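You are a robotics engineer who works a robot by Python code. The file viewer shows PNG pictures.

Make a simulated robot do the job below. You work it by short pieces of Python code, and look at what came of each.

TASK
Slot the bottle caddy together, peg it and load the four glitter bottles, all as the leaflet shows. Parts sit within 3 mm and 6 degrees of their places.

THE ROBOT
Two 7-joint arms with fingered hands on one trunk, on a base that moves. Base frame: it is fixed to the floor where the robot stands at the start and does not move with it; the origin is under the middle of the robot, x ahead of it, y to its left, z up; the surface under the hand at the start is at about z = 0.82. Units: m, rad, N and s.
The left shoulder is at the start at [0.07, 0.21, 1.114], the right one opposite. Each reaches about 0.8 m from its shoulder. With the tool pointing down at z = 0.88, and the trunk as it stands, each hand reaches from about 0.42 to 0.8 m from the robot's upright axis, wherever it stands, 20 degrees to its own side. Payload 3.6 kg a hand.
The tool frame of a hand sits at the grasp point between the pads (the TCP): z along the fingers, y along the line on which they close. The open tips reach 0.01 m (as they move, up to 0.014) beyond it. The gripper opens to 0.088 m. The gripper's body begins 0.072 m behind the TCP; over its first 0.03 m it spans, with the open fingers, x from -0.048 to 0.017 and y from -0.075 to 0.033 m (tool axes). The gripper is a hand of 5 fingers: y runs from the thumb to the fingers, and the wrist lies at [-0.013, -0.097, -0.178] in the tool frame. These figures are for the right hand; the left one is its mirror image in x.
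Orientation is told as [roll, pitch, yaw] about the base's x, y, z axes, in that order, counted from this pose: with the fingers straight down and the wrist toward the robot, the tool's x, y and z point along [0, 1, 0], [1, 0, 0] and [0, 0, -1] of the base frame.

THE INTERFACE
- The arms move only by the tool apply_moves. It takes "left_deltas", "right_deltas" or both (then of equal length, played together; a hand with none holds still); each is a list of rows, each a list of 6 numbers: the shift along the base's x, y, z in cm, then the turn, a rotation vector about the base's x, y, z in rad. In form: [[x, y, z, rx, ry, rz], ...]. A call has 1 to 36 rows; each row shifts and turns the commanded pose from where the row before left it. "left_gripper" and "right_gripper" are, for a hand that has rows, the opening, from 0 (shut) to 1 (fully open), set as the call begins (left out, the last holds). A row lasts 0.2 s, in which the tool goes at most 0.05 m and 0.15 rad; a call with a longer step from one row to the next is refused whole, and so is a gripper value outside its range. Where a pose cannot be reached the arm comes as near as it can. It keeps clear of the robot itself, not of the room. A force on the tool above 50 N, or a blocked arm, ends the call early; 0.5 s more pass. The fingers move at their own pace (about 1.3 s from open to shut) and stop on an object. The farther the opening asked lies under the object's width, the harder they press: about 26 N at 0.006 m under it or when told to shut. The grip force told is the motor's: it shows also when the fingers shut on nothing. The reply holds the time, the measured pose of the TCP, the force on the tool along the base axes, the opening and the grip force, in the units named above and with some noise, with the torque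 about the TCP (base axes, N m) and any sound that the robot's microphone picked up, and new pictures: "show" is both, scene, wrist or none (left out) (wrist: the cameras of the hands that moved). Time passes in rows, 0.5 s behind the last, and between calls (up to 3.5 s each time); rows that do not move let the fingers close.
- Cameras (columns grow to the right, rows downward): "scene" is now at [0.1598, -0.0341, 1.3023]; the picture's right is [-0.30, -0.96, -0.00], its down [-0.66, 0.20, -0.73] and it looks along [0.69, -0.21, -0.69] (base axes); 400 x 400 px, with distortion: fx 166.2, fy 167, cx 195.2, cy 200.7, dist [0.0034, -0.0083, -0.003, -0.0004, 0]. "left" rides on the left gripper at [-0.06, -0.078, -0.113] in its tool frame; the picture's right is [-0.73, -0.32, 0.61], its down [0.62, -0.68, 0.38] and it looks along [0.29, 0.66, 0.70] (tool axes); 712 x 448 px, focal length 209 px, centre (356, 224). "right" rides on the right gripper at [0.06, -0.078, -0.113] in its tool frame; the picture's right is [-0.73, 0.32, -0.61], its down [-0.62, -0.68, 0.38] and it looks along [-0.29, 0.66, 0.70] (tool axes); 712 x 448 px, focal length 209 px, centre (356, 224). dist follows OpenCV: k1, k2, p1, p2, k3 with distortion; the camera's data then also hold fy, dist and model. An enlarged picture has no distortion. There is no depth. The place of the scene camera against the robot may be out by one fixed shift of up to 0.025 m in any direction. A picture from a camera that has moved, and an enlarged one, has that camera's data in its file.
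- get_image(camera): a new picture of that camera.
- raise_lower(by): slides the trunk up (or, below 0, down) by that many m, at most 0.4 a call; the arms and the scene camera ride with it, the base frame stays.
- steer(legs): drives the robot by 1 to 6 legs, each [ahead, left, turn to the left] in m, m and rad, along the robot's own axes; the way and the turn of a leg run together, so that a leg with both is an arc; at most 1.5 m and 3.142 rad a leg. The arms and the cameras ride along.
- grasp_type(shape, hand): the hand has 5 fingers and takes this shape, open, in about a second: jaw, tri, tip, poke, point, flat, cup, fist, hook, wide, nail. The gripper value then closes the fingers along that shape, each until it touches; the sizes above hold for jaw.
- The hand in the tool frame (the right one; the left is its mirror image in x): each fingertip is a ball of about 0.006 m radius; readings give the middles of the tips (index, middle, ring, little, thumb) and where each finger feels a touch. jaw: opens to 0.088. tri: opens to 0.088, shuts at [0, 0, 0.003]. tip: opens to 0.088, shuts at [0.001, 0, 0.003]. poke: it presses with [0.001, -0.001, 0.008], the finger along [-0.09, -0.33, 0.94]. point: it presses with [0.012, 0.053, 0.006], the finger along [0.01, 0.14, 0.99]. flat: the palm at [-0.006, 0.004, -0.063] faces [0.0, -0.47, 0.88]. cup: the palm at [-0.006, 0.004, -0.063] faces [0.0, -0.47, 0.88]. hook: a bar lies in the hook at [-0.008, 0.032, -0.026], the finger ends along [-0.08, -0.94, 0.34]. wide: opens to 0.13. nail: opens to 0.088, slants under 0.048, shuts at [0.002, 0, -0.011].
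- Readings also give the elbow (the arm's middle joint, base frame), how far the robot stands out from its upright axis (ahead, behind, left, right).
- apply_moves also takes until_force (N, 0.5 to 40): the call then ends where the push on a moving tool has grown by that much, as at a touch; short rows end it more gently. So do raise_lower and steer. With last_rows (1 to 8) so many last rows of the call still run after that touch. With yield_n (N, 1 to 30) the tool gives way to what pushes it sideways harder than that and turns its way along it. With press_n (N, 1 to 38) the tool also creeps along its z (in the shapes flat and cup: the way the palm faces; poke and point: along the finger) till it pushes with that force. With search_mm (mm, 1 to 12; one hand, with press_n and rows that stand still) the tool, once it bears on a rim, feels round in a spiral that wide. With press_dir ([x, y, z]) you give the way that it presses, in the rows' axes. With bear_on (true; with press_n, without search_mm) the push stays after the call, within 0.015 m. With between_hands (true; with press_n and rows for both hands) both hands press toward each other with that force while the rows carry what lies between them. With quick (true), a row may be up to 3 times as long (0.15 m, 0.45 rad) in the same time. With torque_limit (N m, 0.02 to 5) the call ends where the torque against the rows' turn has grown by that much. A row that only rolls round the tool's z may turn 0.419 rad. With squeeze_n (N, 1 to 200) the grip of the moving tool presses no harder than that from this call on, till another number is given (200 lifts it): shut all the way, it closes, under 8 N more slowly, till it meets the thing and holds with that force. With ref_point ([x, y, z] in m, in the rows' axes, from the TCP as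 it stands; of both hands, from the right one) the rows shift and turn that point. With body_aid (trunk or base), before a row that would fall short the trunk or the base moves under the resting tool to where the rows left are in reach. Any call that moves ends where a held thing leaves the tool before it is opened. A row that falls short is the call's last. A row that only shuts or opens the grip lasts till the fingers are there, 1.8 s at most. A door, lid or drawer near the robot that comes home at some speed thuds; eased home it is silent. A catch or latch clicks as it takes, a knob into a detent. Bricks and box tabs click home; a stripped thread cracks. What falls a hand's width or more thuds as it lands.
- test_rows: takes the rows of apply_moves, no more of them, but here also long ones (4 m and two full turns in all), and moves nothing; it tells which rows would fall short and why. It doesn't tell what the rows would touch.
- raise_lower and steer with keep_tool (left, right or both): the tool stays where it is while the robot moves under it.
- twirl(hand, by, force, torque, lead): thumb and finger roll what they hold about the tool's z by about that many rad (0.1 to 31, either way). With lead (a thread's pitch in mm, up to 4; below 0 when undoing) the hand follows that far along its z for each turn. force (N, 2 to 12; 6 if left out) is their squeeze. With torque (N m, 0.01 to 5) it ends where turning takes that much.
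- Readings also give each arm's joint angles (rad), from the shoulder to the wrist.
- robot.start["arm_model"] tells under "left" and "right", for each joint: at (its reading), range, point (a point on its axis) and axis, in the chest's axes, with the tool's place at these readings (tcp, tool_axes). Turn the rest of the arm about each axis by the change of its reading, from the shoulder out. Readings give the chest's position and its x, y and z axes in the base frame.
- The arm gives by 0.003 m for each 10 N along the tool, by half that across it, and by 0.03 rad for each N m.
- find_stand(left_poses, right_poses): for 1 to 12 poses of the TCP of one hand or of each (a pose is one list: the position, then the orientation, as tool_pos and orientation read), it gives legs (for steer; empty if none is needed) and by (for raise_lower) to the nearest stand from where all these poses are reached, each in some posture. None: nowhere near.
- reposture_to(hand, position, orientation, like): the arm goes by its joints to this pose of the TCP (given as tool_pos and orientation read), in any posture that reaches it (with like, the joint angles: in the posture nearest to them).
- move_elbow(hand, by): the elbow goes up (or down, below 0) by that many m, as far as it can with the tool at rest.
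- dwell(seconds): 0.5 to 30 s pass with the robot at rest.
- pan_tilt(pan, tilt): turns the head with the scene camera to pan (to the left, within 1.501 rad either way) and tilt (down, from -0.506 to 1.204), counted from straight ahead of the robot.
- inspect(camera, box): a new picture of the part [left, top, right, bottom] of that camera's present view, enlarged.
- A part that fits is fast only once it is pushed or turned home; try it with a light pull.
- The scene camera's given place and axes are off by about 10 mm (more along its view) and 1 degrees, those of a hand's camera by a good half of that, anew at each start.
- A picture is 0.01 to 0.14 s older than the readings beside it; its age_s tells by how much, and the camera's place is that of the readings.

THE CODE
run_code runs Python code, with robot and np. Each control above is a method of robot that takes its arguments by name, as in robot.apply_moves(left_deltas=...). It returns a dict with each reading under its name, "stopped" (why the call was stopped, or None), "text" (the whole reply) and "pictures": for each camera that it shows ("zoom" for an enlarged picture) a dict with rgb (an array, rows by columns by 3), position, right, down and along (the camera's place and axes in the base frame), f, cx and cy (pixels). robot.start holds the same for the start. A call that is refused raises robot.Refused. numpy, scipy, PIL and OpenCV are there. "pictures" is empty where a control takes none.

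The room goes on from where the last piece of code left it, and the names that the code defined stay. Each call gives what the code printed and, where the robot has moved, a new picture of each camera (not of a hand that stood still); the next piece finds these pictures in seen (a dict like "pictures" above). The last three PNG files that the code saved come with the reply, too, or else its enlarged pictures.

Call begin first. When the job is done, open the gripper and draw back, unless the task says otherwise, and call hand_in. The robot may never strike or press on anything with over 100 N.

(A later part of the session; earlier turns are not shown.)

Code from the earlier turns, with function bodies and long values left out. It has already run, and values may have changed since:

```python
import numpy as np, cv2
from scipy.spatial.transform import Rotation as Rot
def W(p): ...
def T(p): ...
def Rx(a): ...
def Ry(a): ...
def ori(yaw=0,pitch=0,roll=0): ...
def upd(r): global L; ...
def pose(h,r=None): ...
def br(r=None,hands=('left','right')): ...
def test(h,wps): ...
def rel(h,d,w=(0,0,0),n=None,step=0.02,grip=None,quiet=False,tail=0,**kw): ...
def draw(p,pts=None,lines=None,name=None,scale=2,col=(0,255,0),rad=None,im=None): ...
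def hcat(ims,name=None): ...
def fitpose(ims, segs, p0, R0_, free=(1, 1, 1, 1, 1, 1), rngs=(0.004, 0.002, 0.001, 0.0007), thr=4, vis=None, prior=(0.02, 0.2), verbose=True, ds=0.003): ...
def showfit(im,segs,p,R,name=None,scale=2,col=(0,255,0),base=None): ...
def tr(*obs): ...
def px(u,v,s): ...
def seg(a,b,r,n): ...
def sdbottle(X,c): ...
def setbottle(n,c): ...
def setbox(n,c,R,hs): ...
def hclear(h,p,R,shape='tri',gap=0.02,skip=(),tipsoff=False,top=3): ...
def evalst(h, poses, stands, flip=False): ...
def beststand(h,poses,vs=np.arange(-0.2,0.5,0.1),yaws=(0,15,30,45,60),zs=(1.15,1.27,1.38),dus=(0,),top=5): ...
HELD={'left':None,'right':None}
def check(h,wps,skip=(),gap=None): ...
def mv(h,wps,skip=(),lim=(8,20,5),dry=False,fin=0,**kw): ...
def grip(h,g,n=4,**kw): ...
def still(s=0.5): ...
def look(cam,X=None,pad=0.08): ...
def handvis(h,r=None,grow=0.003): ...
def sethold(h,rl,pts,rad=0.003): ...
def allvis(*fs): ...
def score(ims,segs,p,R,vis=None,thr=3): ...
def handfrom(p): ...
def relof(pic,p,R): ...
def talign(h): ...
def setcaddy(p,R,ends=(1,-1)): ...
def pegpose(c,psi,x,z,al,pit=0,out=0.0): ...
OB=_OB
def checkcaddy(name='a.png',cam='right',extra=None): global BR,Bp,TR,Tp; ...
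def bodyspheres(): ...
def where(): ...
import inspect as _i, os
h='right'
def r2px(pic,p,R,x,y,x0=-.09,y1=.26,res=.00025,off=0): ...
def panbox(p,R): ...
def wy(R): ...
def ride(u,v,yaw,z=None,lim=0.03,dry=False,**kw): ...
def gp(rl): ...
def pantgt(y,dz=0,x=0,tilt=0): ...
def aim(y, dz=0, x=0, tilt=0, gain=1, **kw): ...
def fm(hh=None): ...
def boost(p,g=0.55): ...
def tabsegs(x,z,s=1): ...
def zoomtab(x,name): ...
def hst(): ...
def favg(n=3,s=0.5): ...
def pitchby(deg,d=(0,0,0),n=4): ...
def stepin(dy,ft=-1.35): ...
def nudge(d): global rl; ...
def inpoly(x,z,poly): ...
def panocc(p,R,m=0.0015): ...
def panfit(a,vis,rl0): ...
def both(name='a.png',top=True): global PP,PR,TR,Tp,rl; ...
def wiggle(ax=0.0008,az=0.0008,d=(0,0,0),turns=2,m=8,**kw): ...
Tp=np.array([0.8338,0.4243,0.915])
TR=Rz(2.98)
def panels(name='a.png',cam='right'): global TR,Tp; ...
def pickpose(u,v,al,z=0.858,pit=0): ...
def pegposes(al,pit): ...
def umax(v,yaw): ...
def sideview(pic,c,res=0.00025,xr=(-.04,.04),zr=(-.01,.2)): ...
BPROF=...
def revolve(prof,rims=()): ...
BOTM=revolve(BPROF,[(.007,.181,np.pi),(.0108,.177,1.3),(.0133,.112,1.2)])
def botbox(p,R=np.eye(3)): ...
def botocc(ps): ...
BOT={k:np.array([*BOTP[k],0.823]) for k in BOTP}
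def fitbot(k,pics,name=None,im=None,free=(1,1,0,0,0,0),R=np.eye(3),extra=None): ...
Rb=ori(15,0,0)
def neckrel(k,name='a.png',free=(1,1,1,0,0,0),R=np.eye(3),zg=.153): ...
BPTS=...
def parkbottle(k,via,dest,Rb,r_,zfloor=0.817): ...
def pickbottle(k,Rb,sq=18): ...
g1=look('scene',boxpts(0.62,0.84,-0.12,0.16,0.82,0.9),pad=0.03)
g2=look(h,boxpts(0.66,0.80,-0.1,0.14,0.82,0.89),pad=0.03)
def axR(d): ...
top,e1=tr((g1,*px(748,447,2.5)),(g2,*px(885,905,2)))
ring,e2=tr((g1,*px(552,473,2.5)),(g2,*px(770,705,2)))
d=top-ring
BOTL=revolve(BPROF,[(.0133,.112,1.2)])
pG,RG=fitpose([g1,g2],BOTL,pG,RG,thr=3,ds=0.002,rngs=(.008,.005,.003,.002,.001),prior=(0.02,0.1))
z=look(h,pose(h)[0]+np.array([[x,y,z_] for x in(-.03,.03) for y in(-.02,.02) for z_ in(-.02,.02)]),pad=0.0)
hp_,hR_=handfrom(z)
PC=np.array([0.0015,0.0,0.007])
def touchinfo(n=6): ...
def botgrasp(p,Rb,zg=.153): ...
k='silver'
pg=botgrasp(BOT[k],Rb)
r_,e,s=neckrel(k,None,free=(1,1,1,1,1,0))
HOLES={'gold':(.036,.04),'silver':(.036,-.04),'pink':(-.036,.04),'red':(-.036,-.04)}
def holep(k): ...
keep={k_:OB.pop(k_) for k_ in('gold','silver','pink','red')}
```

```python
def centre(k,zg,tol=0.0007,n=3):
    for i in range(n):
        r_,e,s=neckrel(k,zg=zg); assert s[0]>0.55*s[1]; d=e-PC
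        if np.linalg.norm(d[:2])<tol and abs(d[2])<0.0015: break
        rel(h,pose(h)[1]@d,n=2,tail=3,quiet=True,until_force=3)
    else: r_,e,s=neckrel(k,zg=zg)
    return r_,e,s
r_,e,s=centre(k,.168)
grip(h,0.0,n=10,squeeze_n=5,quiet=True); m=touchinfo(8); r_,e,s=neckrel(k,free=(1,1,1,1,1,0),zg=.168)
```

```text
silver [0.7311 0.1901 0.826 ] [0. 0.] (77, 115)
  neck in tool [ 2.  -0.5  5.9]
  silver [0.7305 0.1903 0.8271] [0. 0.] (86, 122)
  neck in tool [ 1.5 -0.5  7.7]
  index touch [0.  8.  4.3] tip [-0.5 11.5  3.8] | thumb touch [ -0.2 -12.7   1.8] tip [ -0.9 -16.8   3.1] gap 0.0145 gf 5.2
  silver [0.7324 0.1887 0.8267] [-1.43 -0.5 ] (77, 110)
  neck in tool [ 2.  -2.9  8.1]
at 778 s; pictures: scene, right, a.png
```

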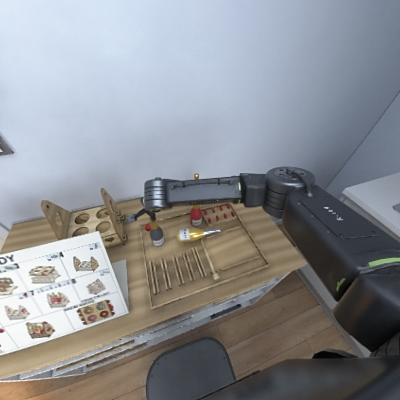

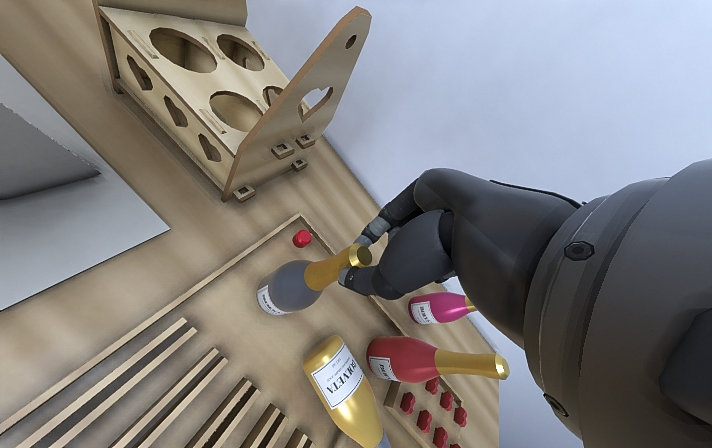

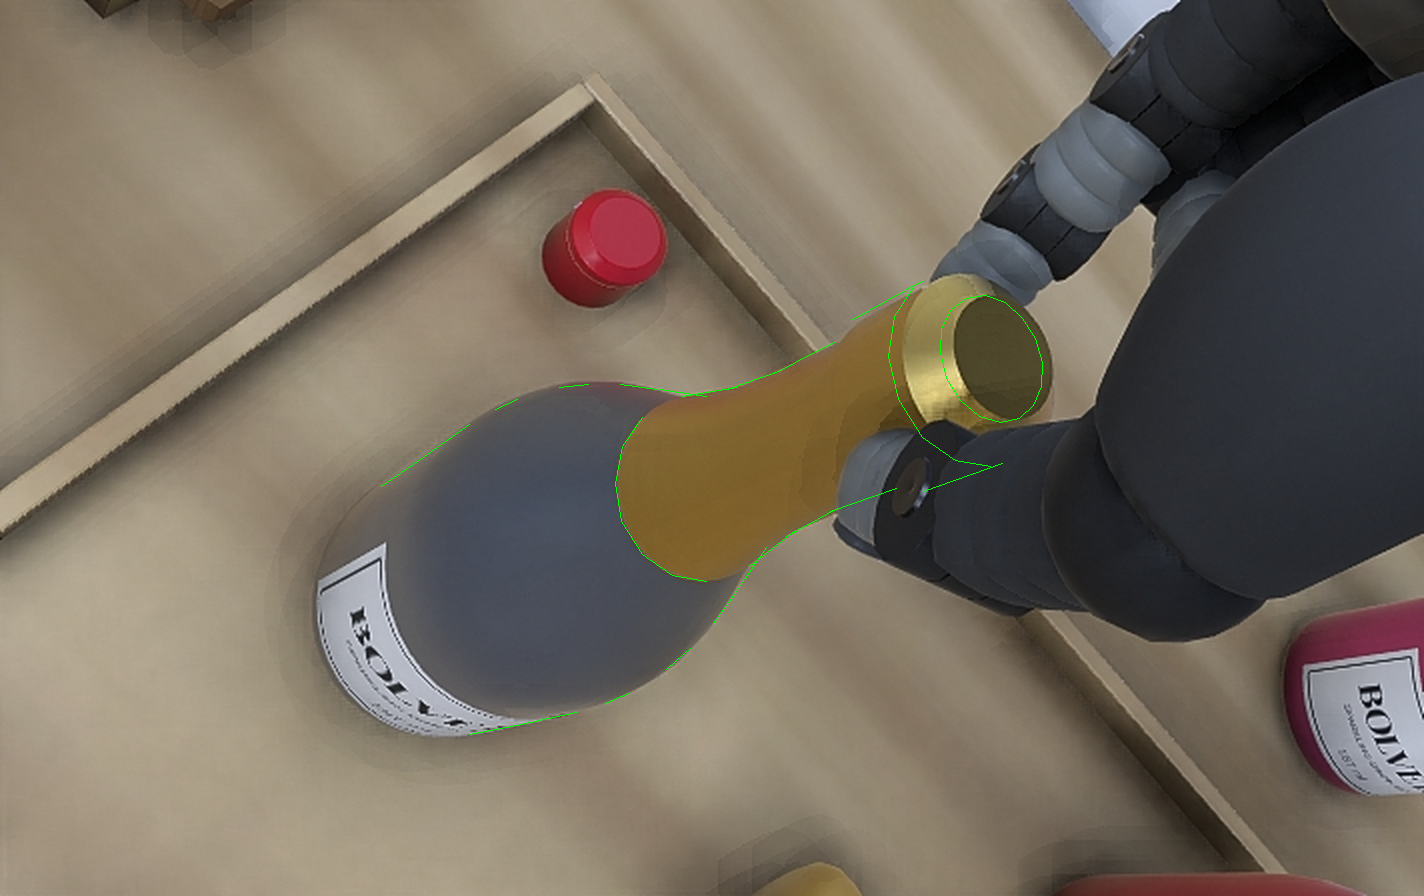

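```python
def botfit(k,name='a.png',zg=.168,R0_=np.eye(3),free=(1,1,1,1,1,0),model=None):
    model=model or BOTM
    a=look(h,botbox(BOT[k],R0_),pad=0.04); vis=allvis(botocc([BOT[j] for j in BOT if j!=k]),handvis(h,grow=0.001)); best=None; G=BOT[k]+R0_@[0,0,zg]
    for d in [(0,0,0),(.002,0,0),(-.002,0,0),(0,.002,0),(0,-.002,0),(0,0,.002),(0,0,-.002)]:
        for rn in ((.003,.002,.001,.0007),(.0012,.001,.0007)):
            p,R=fitpose([a],model,BOT[k]+d,R0_,free=free,vis=vis,thr=3,verbose=False,ds=0.0015,rngs=rn); s=score([a],model,p,R,vis,3)
            if best is None or s[0]/s[1]>best[0][0]/best[0][1]: best=(s,p,R)
        if best[0][0]>0.85*best[0][1]: break
    s,p,R=best; BOT[k]=p; r_=relof(a,p,R); e=r_[0]+r_[1]@[0,0,zg]
    if name: showfit(a,model,p,R,name)
    print(' ',k,p.round(4),'axis',R[:,2].round(3),s,'neck in tool',(e*1000).round(1)); return r_,e,s
BOT[k]=np.array([0.7305,0.1903,0.8271]); r_,e,s=botfit(k)
rel(h,[0,0,0.0035],n=3,tail=4,quiet=True); hst(); m=touchinfo(4); hst(); r_,e,s=botfit(k)
```

```text
silver [0.732  0.1889 0.826 ] axis [-0.012  0.002  1.   ] (79, 114) neck in tool [ 0.7 -1.3  8.8]
  hand [0.7298 0.1896 1.0064] [15.2  0.2 -0.1] F [-0.05 -0.19 -3.45] 
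  index touch [-0.   8.8  4. ] tip [-0.5 11.5  3.8] | thumb touch [  0.2 -12.    3. ] tip [ -0.9 -16.8   3.1] gap 0.0135 gf 5.2
  hand [0.7298 0.1896 1.0063] [15.2  0.2 -0.1] F [-0.08 -0.19 -3.49] 
  silver [0.7298 0.1868 0.8277] axis [-0.019  0.018  1.   ] (78, 112) neck in tool [ 2.  -3.2  9.3]
at 782 s; pictures: scene, a.png
```

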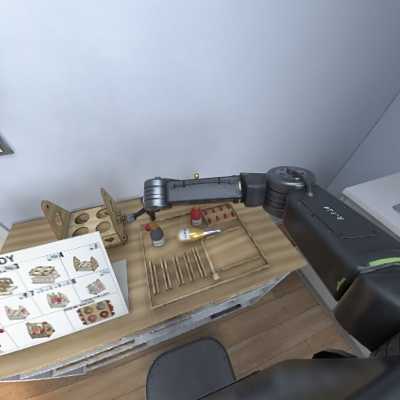

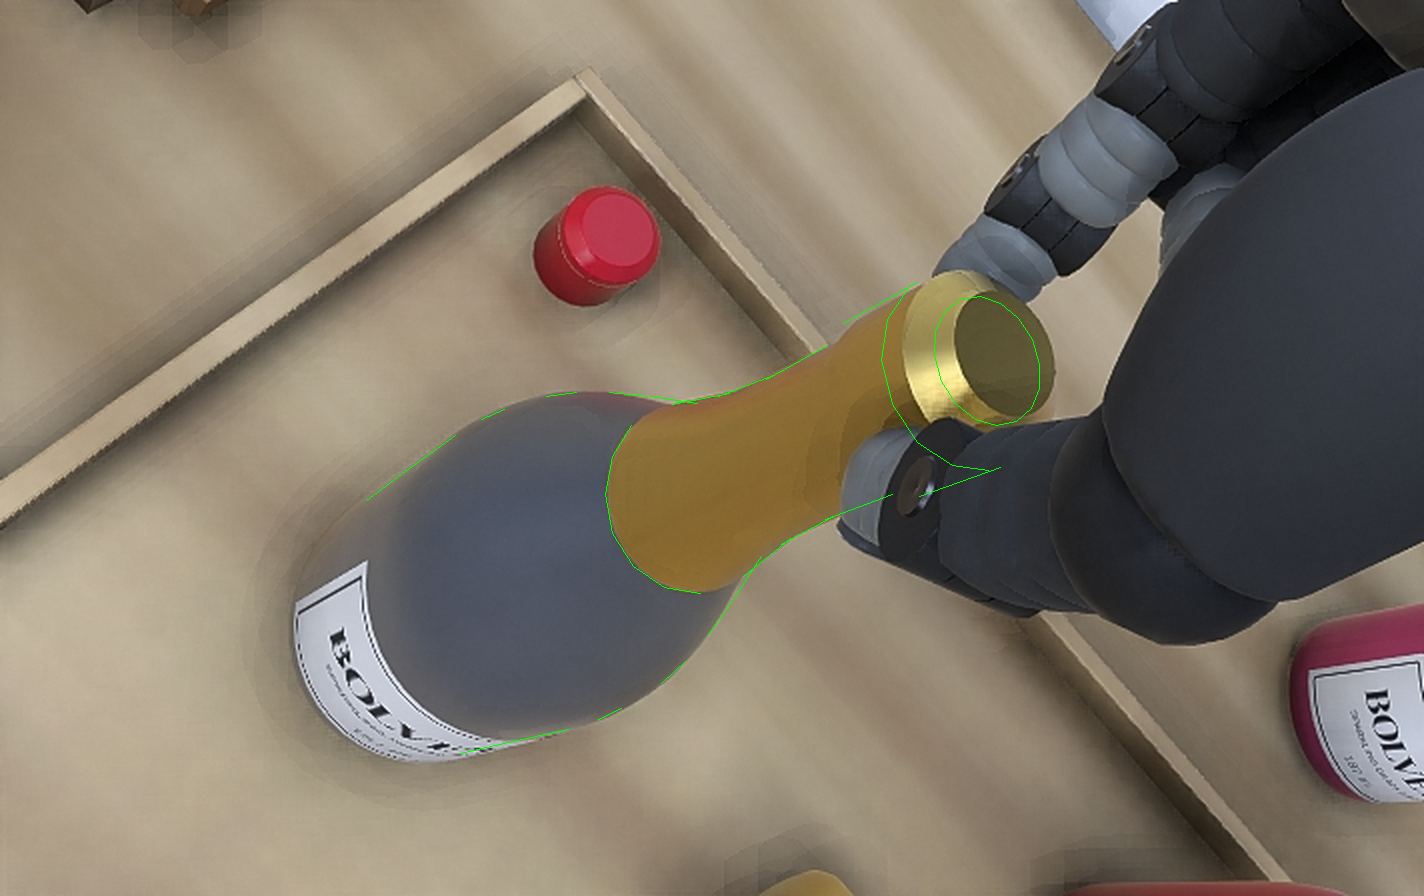

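```python
def thumbvis(h,grow=0.001):
    p,R=pose(h); tp=np.array(L[h+'_fingertips'][4])+[.0015,0,.003]; g=-tp[1]; km=min(-.026,-g-.005)
    S=np.array([[*tp,.0075]]+seg([.006,-.022,-.066],[.004,km,-.042],.0135,4)+seg([.003,km,-.032],[0,-g-.008,-.008],.0085,4)+[[-.013,-.047,-.112,.036]]); C=p+S[:,:3]@R.T
    def f(pc,X):
        o=T(pc['position']); d=X-o; l=np.linalg.norm(d,axis=1); d/=l[:,None]; t=np.clip(d@(C-o).T,0,l[:,None])
        return (np.linalg.norm(o+d[:,None]*t[...,None]-C[None],axis=2)-S[:,3]).min(1)>grow
    return f
def botfit(k,name='a.png',zg=.168,R0_=np.eye(3),free=(1,1,1,1,1,0),model=None):
    model=model or BOTM
    a=look(h,botbox(BOT[k],R0_),pad=0.04); vis=allvis(botocc([BOT[j] for j in BOT if j!=k]),thumbvis(h)); best=None
    for d in [(0,0,0),(.002,0,0),(-.002,0,0),(0,.002,0),(0,-.002,0),(0,0,.002),(0,0,-.002)]:
        for rn in ((.003,.002,.001,.0007),(.0012,.001,.0007)):
            p,R=fitpose([a],model,BOT[k]+d,R0_,free=free,vis=vis,thr=3,verbose=False,ds=0.0015,rngs=rn); s=score([a],model,p,R,vis,3)
            if best is None or s[0]/s[1]>best[0][0]/best[0][1]: best=(s,p,R)
        if best[0][0]>0.8*best[0][1]: break
    s,p,R=best; BOT[k]=p; r_=relof(a,p,R); e=r_[0]+r_[1]@[0,0,zg]
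    if name: showfit(a,model,p,R,name)
    print(' ',k,p.round(4),'axis',R[:,2].round(3),s,'neck in tool',(e*1000).round(1),'gap',L[h+'_finger_gap'],'gf',L[h+'_gripper_force']); return r_,e,s
r_,e,s=botfit(k)
grip(h,0.0,n=5,squeeze_n=9,quiet=True); r_,e,s=botfit(k); print(L['right_touch'])
rel(h,[0,0,0.0015],n=1,tail=1,quiet=True)
for d in ([0.012,0,0],[0,-0.012,0]):
    d=np.array(d); rows=[[float(x) for x in W(sg*d)*100]+[0,0,0] for sg in(1,0,-1,0,1,0,-1)]+[[0.]*6]*6
    upd(robot.apply_moves(right_deltas=rows)); hst(); r_,e,s=botfit(k); print(L['right_touch'])
still(5); r_,e,s=botfit(k); print(L['right_touch'])
```

```text
silver [0.7277 0.1871 0.8267] axis [0.011 0.011 1.   ] (81, 110) neck in tool [ 0.3 -0.7 10.2] gap 0.0135 gf 5.2
  silver [0.7251 0.187  0.8273] axis [0.021 0.016 1.   ] (76, 110) neck in tool [ 1.3 -1.2  9.7] gap 0.0114 gf 9.2
[[0.0004, 0.0093, 0.0046], None, None, None, [0.0013, -0.0119, 0.0033]]
  hand [0.7299 0.1887 1.0068] [14.9 -0.3 -0.1] F [-0.07  0.03 -3.4 ] 
  silver [0.7254 0.1869 0.8297] axis [0.022 0.016 1.   ] (79, 110) neck in tool [ 1.4 -0.8 10. ] gap 0.0119 gf 9.0
[[0.0008, 0.0095, 0.0036], None, None, None, [0.0011, -0.0124, 0.0025]]
  hand [0.7305 0.1873 1.0073] [14.9 -0.3 -0.1] F [-0.06  0.13 -3.37] 
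  silver [0.7265 0.1771 0.8321] axis [0.004 0.078 0.997] (87, 114) neck in tool [ 1.9 -2.   8.5] gap 0.0119 gf 9.3
[[0.0012, 0.0087, 0.0035], None, None, None, [0.0007, -0.0117, 0.002]]
  silver [0.7253 0.1897 0.8047] axis [ 0.133 -0.128  0.983] (21, 96) neck in tool [-25.   11.9  38.4] gap 0.0122 gf 9.3
[[0.0007, 0.0073, 0.0043], None, None, None, [0.0008, -0.0123, 0.0028]]
at 794 s; pictures: scene, right, a.png
```

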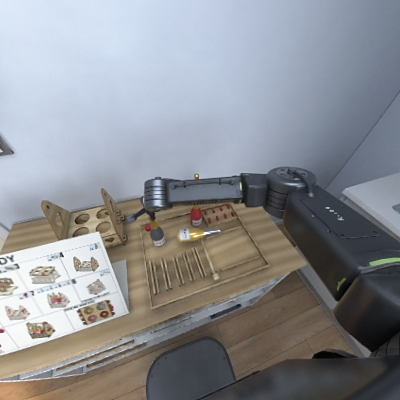

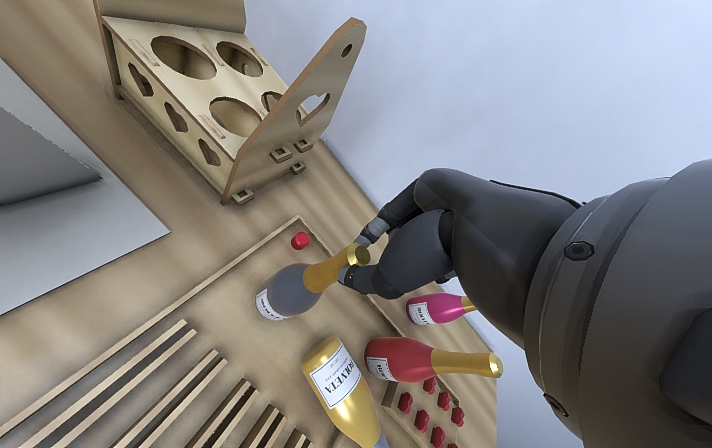

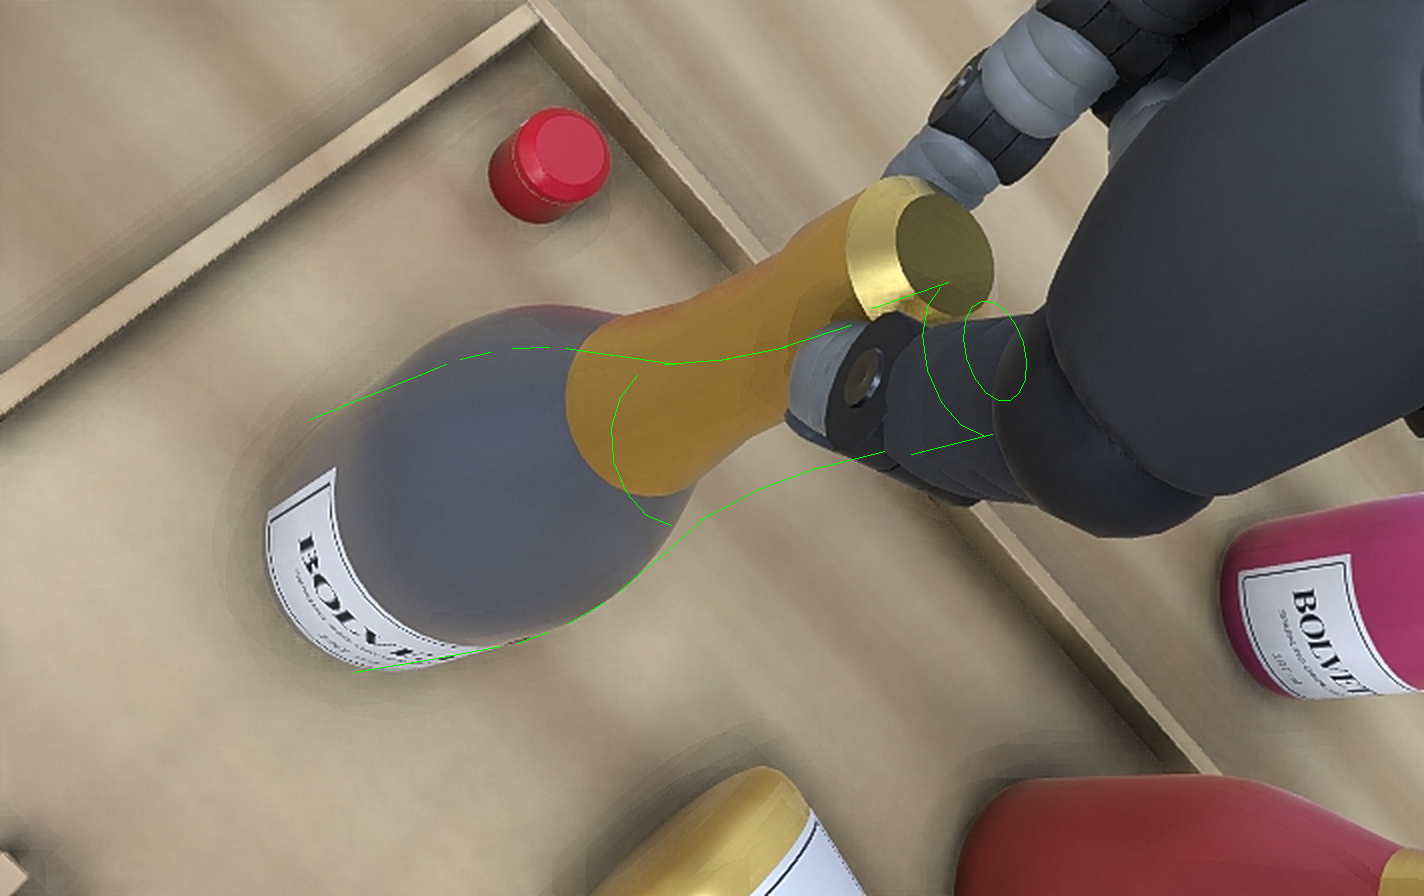

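```python
def botfit(k,name='a.png',zg=.168,R0_=np.eye(3),G=None,model=None,free=(1,1,1,1,1,0)):
    # G: the gripped point in the tool frame
    model=model or BOTM; G=PC if G is None else G; p0=pose(h)[0]+pose(h)[1]@G-R0_@[0,0,zg]
    a=look(h,botbox(p0,R0_),pad=0.04); hp_,hR_=handfrom(a); Gw=hp_+hR_@G
    vis=allvis(botocc([BOT[j] for j in BOT if j!=k]),thumbvis(h)); best=None
    for tx,ty,d in [(0,0,(0,0,0)),(0,0,(0,0,.003)),(0,0,(0,0,-.003)),(2.5,0,0),(-2.5,0,0),(0,2.5,0),(0,-2.5,0),(5,0,0),(-5,0,0),(0,5,0),(0,-5,0)]:
        R1=Rx(tx)@Ry(ty)@R0_
        p,R=fitpose([a],model,Gw+d-R1@[0,0,zg],R1,free=(1,1,1,1,1,1),vis=vis,thr=3,verbose=False,ds=0.0015,rngs=(.003,.002,.001,.0007),prior=(0.01,0.05)); s=score([a],model,p,R,vis,3)
        if best is None or s[0]/s[1]>best[0][0]/best[0][1]: best=(s,p,R)
        if best[0][0]>0.68*best[0][1]: break
    s,p,R=best; r_=relof(a,p,R); e=r_[0]+r_[1]@[0,0,zg]
    if name: showfit(a,model,p,R,name)
    print(' ',k,p.round(4),'axis',R[:,2].round(3),s,'neck in tool',(e*1000).round(1),'gap',L[h+'_finger_gap'],'gf',L[h+'_gripper_force'],'touch',[None if t is None else (np.array(t)*1000).round(1).tolist() for t in L[h+'_touch'] if t is not None])
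    if s[0]<0.5*s[1]: raise RuntimeError('bad fit')
    BOT[k]=p; return r_,e,s
r_,e,s=botfit(k); still(8); r_,e,s=botfit(k)
```

```text
silver [0.7251 0.1871 0.832 ] axis [0.006 0.02  1.   ] (80, 114) neck in tool [ 2.1 -2.9  8.1] gap 0.0122 gf 9.3 touch [[0.7, 7.3, 4.3], [0.8, -12.3, 2.8]]
  silver [0.724  0.1895 0.8317] axis [0.016 0.003 1.   ] (79, 113) neck in tool [ 1.4 -2.6  8.3] gap 0.0117 gf 9.3 touch [[-0.4, 9.4, 3.5], [-0.6, -12.4, 1.7]]
at 802 s; pictures: scene, a.png
```

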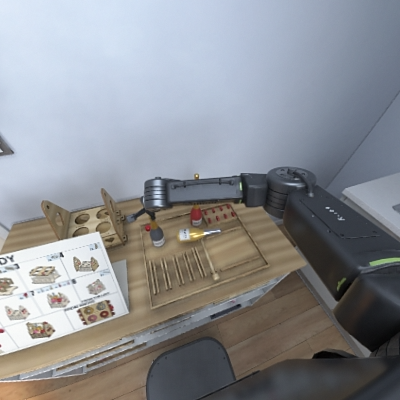

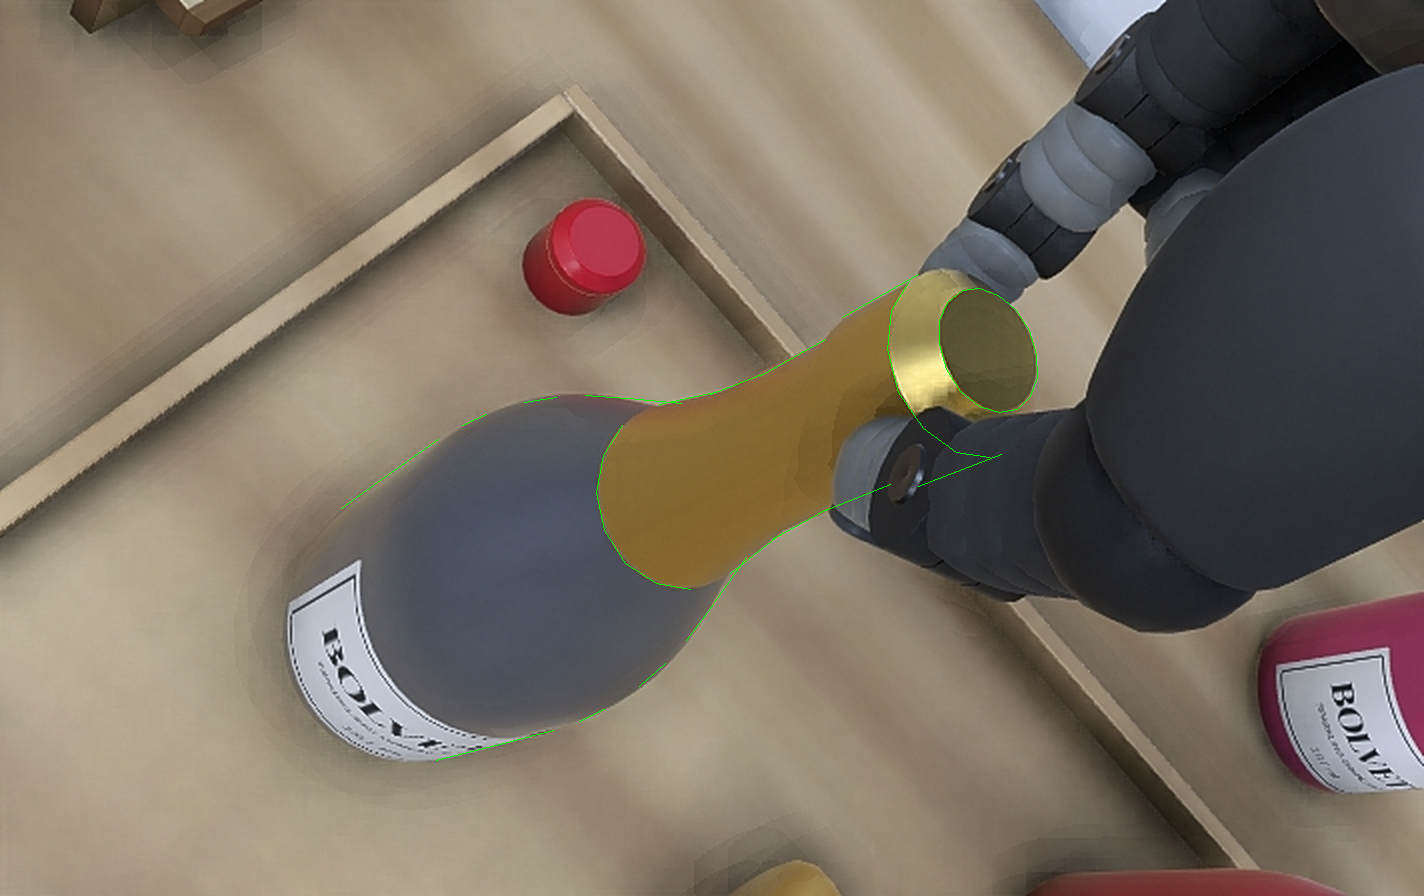

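```python
PC=np.array([0.0015,-0.002,0.007])
def smooth(h,wps,vmax=0.012,wmax=0.05,skip=(),lim=(8,20,5),ramp=4,tail=1,nocheck=False,**kw):
    if isinstance(wps,tuple): wps=[wps]
    if not nocheck:
        c=check(h,wps,skip); t=test(h,wps).split('\n')[0]; print('check',c,'' if 'every row' in t else t)
        if c['hand'][0]<lim[0] or c['arm'][0]<lim[1] or c['held'][0]<lim[2] or 'every row' not in t: raise RuntimeError('move not made')
    p0,Ra=pose(h)
    for p1,R1 in wps:
        p1=p0 if p1 is None else np.array(p1,float); R1=Ra if R1 is None else R1
        d=p1-p0; w=Rot.from_matrix(R1@Ra.T).as_rotvec(); n=max(1,int(np.ceil(max(np.linalg.norm(d)/vmax,np.linalg.norm(w)/wmax))))
        n=min(max(n,ramp),36-ramp-tail); prof=np.convolve(np.ones(n),np.ones(ramp)); prof/=prof.sum()
        rows=[[float(x) for x in list(W(d)*100*f)+list(W(w)*f)] for f in prof]+[[0.]*6]*tail
        r=upd(robot.apply_moves(**{h+'_deltas':rows},**kw))
        if r['stopped']: br(r,h); raise RuntimeError('stopped')
        p0,Ra=p1,R1
def setdown(k,zfloor,zg=.168,gopen=0.45,up=0.04):
    dz=zfloor+0.0037+0.004-BOT[k][2]
    if dz<-0.001: smooth(h,(pose(h)[0]+[0,0,dz],None),vmax=0.008,nocheck=True,until_force=2.5)
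    r=rel(h,[0,0,-0.009],n=12,quiet=True,until_force=2.2); still(0.5); hst(); assert r['stopped']
    for i in range(2):
        if fm()[2]<-0.9: rel(h,[0,0,-0.0008],n=1,tail=3,quiet=True); hst()
    botfit(k,zg=zg); grip(h,gopen,n=5,quiet=True); HELD[h]=None
    r_,e,s=botfit(k,zg=zg); BOT[k][2]=zfloor+0.0037; setbottle(k,BOT[k])
    rel(h,[0,0,up],step=0.012,quiet=True,until_force=2); hst()
OB.pop('silver'); setbox('cap',[0.807,0.223,0.833],np.eye(3),[.011,.011,.011]); sethold(h,r_,BPTS)
p0,_=pose(h); zt=p0[2]+(0.8385+0.0037-BOT[k][2])
smooth(h,[(np.r_[p0[:2],zt],Rb),([0.80,0.155,zt],Rb)],lim=(8,20,-9)); r_,e,s=botfit(k); assert e[2]<0.011 and abs(e[0]-.0015)<0.002
smooth(h,[([0.915,0.14,zt],Rb)],lim=(8,20,-9)); still(1); r_,e,s=botfit(k)
setdown(k,0.817)
```

```text
check {'hand': (87, 'leaf', 3), 'arm': (159, 'leaf'), 'held': (1, 'tray'), 'margin': 0.22, 'err': 0.0002, 'q': array([ 1.34,  0.39, -1.55,  1.42,  0.86, -1.03,  0.94])} 
  silver [0.794  0.1553 0.8409] axis [0.023 0.007 1.   ] (83, 111) neck in tool [ 1.5 -2.2  9.3] gap 0.012 gf 9.0 touch [[0.4, 8.3, 4.1], [1.9, -11.9, 3.1]]
check {'hand': (74, 'wall', 34), 'arm': (165, 'wall'), 'held': (7, 'tray'), 'margin': 0.39, 'err': 0.0001, 'q': array([ 1.37, -0.01, -1.44,  0.42,  1.22, -0.8 ,  0.23])} 
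  silver [0.9128 0.1411 0.8353] axis [0.015 0.005 1.   ] (78, 112) neck in tool [ 1.3 -1.8 11.4] gap 0.0121 gf 9.4 touch [[0.3, 8.4, 4.5], [1.6, -12.2, 3.0]]
  hand [0.9146 0.1411 0.9967] [15.  -0.1  0. ] F [-0.36 -0.3  -1.09] 
Traceback (most recent call last):
  File "code162", line 29, in <module>
    setdown(k,0.817)
    ~~~~~~~^^^^^^^^^
  File "code162", line 19, in setdown
    r=rel(h,[0,0,-0.009],n=12,quiet=True,until_force=2.2); still(0.5); hst(); assert r['stopped']
                                                                                     ~^^^^^^^^^^^
AssertionError
at 817 s; pictures: scene, right, a.png
```

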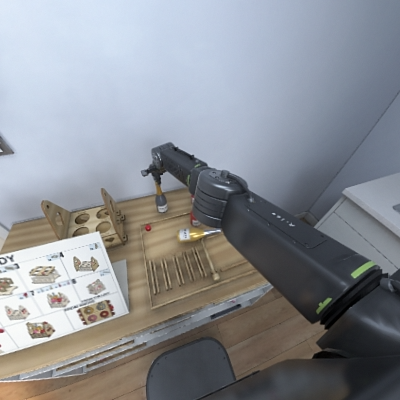

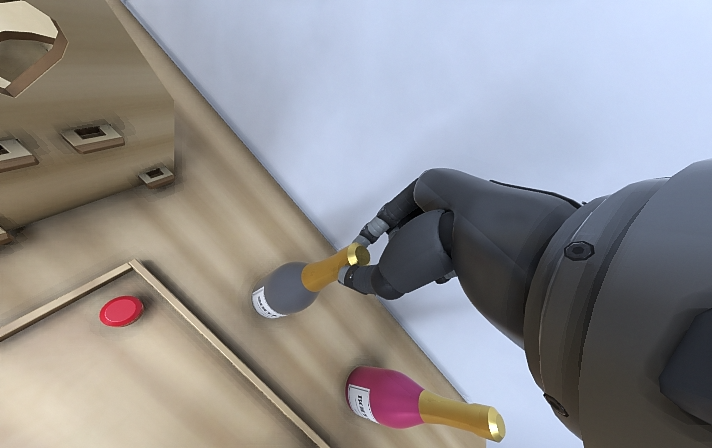

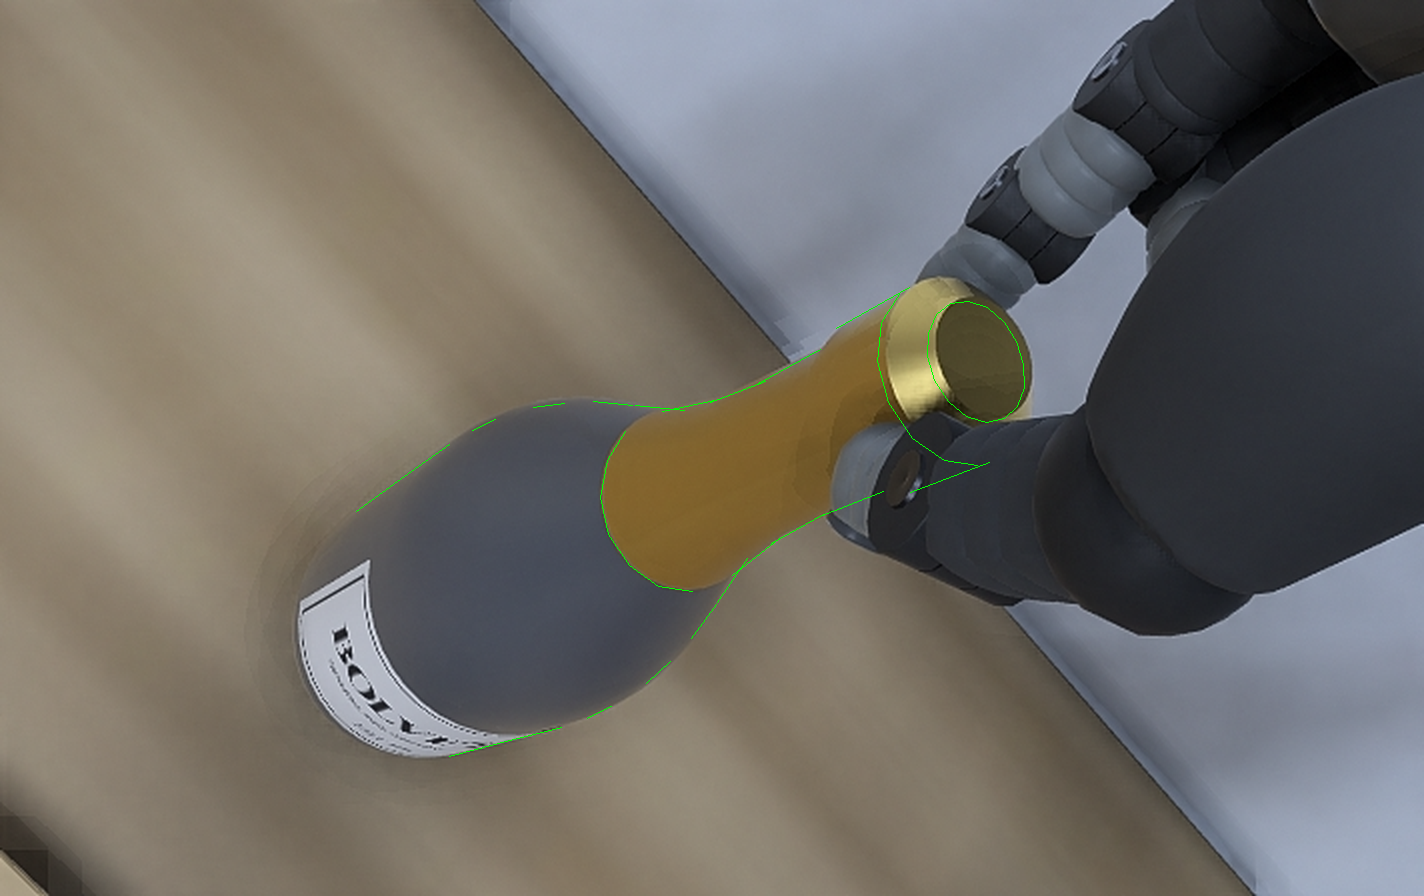

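```python
def release(k,zfloor,zg=.168,gopen=0.45,up=0.04):
    for i in range(3):
        if fm()[2]<-0.9: rel(h,[0,0,-0.0008],n=1,tail=3,quiet=True); hst()
    assert fm()[2]>-1.6
    botfit(k,zg=zg); grip(h,gopen,n=5,quiet=True); HELD[h]=None
    r_,e,s=botfit(k,zg=zg); BOT[k][2]=zfloor+0.0037; setbottle(k,BOT[k])
    rel(h,[0,0,up],step=0.012,quiet=True,until_force=2); hst()
def setdown(k,zfloor,zg=.168,**kw):
    dz=zfloor+0.0037+0.004-BOT[k][2]
    if dz<-0.001: smooth(h,(pose(h)[0]+[0,0,dz],None),vmax=0.008,nocheck=True,until_force=2.5)
    r=rel(h,[0,0,-0.012],n=16,quiet=True,until_force=2.2); still(0.5); hst(); release(k,zfloor,zg,**kw)
release(k,0.817)
```

```text
hand [0.914  0.1396 0.9972] [15.  -0.1  0. ] F [-0.69  0.12  1.18] 
  silver [0.908  0.1423 0.8217] axis [ 0.017 -0.005  1.   ] (81, 112) neck in tool [ 2.5 -2.8  7.8] gap 0.0118 gf 8.8 touch [[0.3, 8.4, 4.2], [1.4, -12.2, 2.0]]
Traceback (most recent call last):
  File "code163", line 12, in <module>
    release(k,0.817)
    ~~~~~~~^^^^^^^^^
  File "code163", line 6, in release
    r_,e,s=botfit(k,zg=zg); BOT[k][2]=zfloor+0.0037; setbottle(k,BOT[k])
           ~~~~~~^^^^^^^^^
  File "code161", line 13, in botfit
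    print(' ',k,p.round(4),'axis',R[:,2].round(3),s,'neck in tool',(e*1000).round(1),'gap',L[h+'_finger_gap'],'gf',L[h+'_gripper_force'],'touch',[None if t is None else (np.array(t)*1000).round(1).tolist() for t in L[h+'_touch'] if t is not None])
                                                                                                                                                                                                                       ~^^^^^^^^^^^^
KeyError: 'right_touch'
at 820 s; pictures: scene, right, a.png
```

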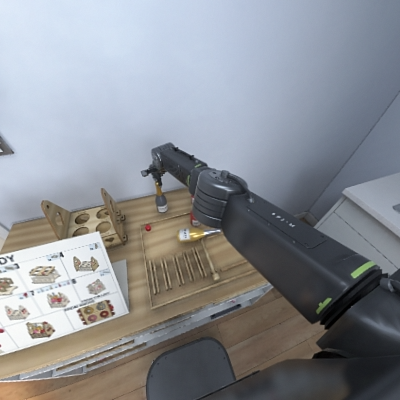

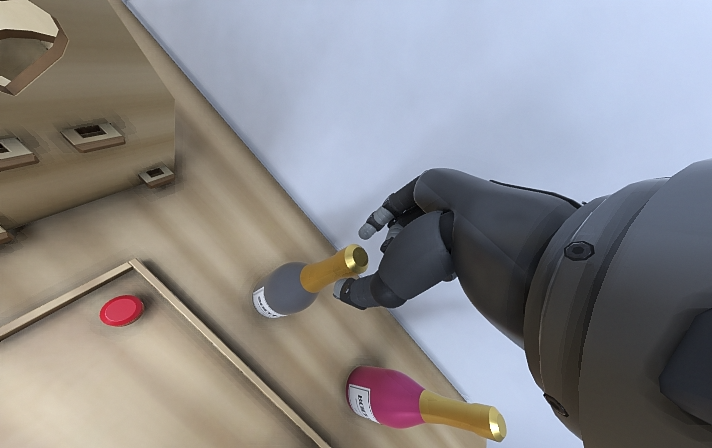

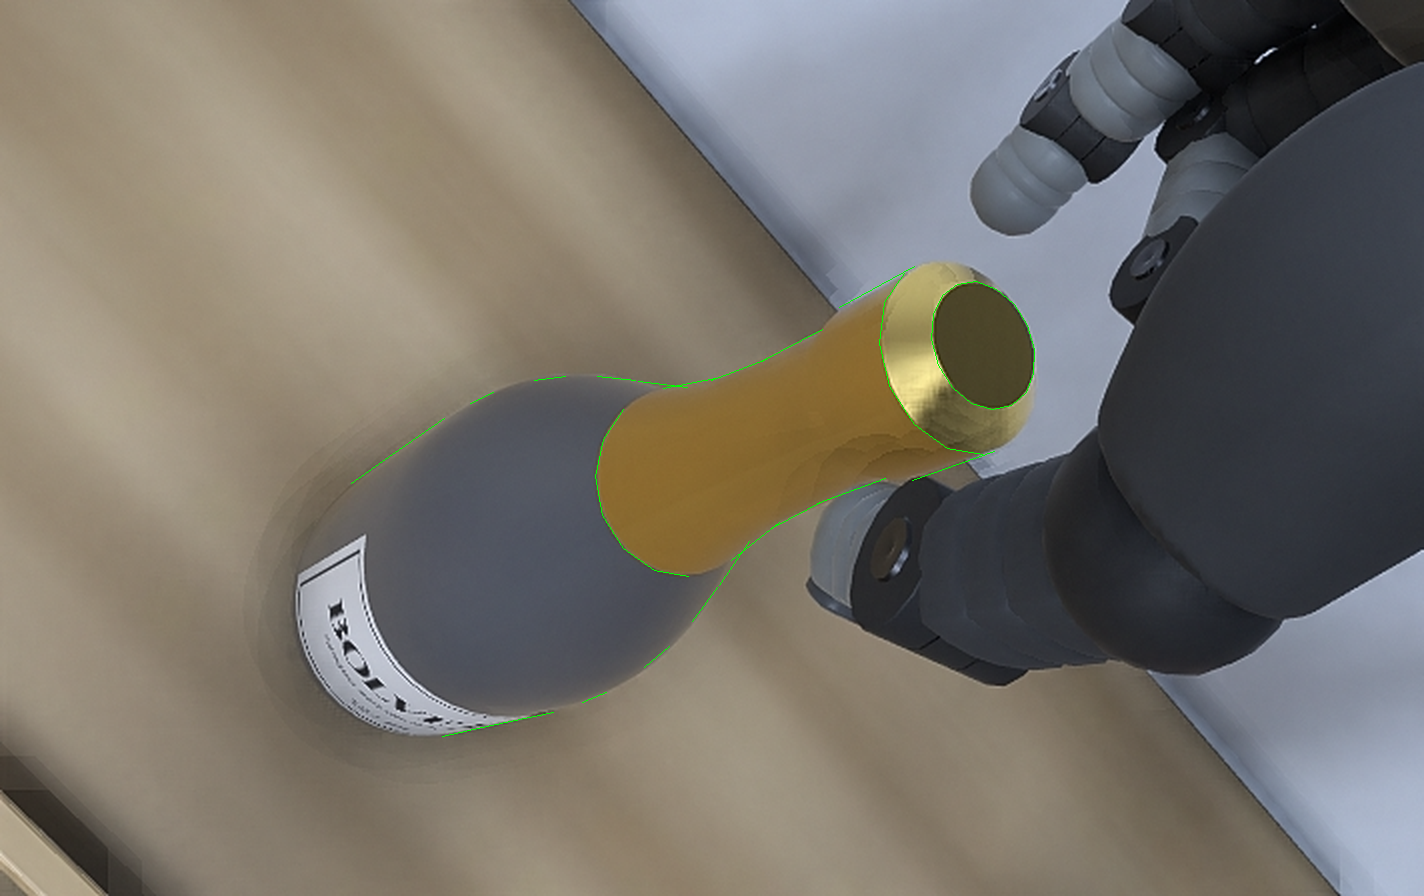

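```python
src=_i.getsource(botfit).replace("for t in L[h+'_touch'] if","for t in L.get(h+'_touch',[]) if"); exec(src)
r_,e,s=botfit(k); BOT[k][2]=0.8207; setbottle(k,BOT[k]); rel(h,[0,0,0.045],step=0.012,quiet=True,until_force=2)
def goldarc(pG,RG,roll0=45,roll1=0,ex=0.0005):
    d=RG[:,2]; hz=np.array([d[0],d[1],0]); hz/=np.linalg.norm(hz); l0=np.degrees(np.arccos(d[2])); yaw=np.degrees(np.arctan2(hz[1],hz[0]))+90
    C0=pG+d*.168
    def off(l): l=np.radians(l); return hz*(0.171*np.sin(l)-0.024*np.cos(l))+np.array([0,0,0.171*np.cos(l)+0.024*np.sin(l)])
    E=C0-off(l0)
    def f(l):
        R=ori(yaw,0,roll1+(roll0-roll1)*l/l0); o=off(l); return E+o*(1+ex/0.172*(1-l/l0))-R@PC,R
    return f,l0,yaw,E,hz
f,l0,yw,E,hz=goldarc(pG,RG); print(l0,yw,E)
ps=[f(l) for l in (l0,60,40,20,0)]; gsave=OB.pop('gold')
for p,R in ps: print(p.round(3),hclear(h,p,R,'tip',0.035))
u_,v_,y_=where(); 
sc,mg,cl,Q=evalst(h,ps,[(u_,v_,y_,z_) for z_ in(1.1,1.2,1.3)]); print(mg.round(2),(cl*1000).round(),Q[:,[0,-1]].round(2))
beststand(h,ps,vs=(0.0,0.1,0.2),yaws=(-15,0,15),zs=(1.1,1.2,1.3),dus=(0,0.08),top=4); OB['gold']=gsave
```

```text
silver [0.9099 0.1425 0.8215] axis [0.    0.002 1.   ] (93, 122) neck in tool [ 3.6 -5.1  8.1] gap 0.0393 gf 0.1 touch []
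81.15314506729753 -13.647832214483671 [0.7163 0.1052 0.8249]
[ 0.678 -0.062  0.879] [(37, 'tray', 39), (51, 'table', 39), (69, 'red', 23)]
[ 0.685 -0.033  0.936] [(56, 'red', 22), (94, 'tray', 39), (108, 'table', 39)]
[0.696 0.012 0.977] [(34, 'red', 21), (134, 'tray', 39), (148, 'table', 39)]
[0.709 0.067 1.001] [(48, 'red', 31), (157, 'tray', 39), (171, 'silver', 22)]
[0.724 0.127 1.003] [(83, 'red', 36), (97, 'leaf', 3), (139, 'silver', 22)]
[[0.05 0.04 0.06 0.19 0.32]
 [0.18 0.13 0.08 0.17 0.3 ]
 [0.11 0.32 0.21 0.25 0.3 ]] [[120. 194. 181. 197. 168.]
 [120. 202. 191. 197. 168.]
 [120. 202. 191. 197. 168.]] [[[ 1.89  1.4  -2.28  2.08  0.87 -0.27  1.65]
  [ 2.3   0.32 -2.21  1.81  1.5  -1.09  1.67]]

 [[ 0.5   1.27 -1.01  1.9   0.8  -0.27  1.42]
  [ 2.09  0.3  -2.26  1.84  1.23 -1.06  1.88]]

 [[ 0.42  1.08 -1.08  1.62  0.66 -0.09  1.4 ]
  [ 1.81  0.28 -2.27  1.76  0.96 -1.07  2.01]]]
(0.165, 0.2, -15, 1.2) margin [0.51 0.4  0.36 0.43 0.41] clear [120. 202. 191. 197. 168.] score 36.0
(0.099, 0.1, 0, 1.2) margin [0.5  0.39 0.43 0.38 0.36] clear [120. 202. 191. 197. 168.] score 36.0
(0.085, 0.2, -15, 1.2) margin [0.59 0.64 0.57 0.52 0.33] clear [120. 202. 191. 197. 168.] score 33.0
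(0.097, 0.2, 0, 1.2) margin [0.35 0.4  0.42 0.45 0.33] clear [120. 202. 191. 197. 168.] score 33.0
at 824 s; pictures: scene, right, a.png
```

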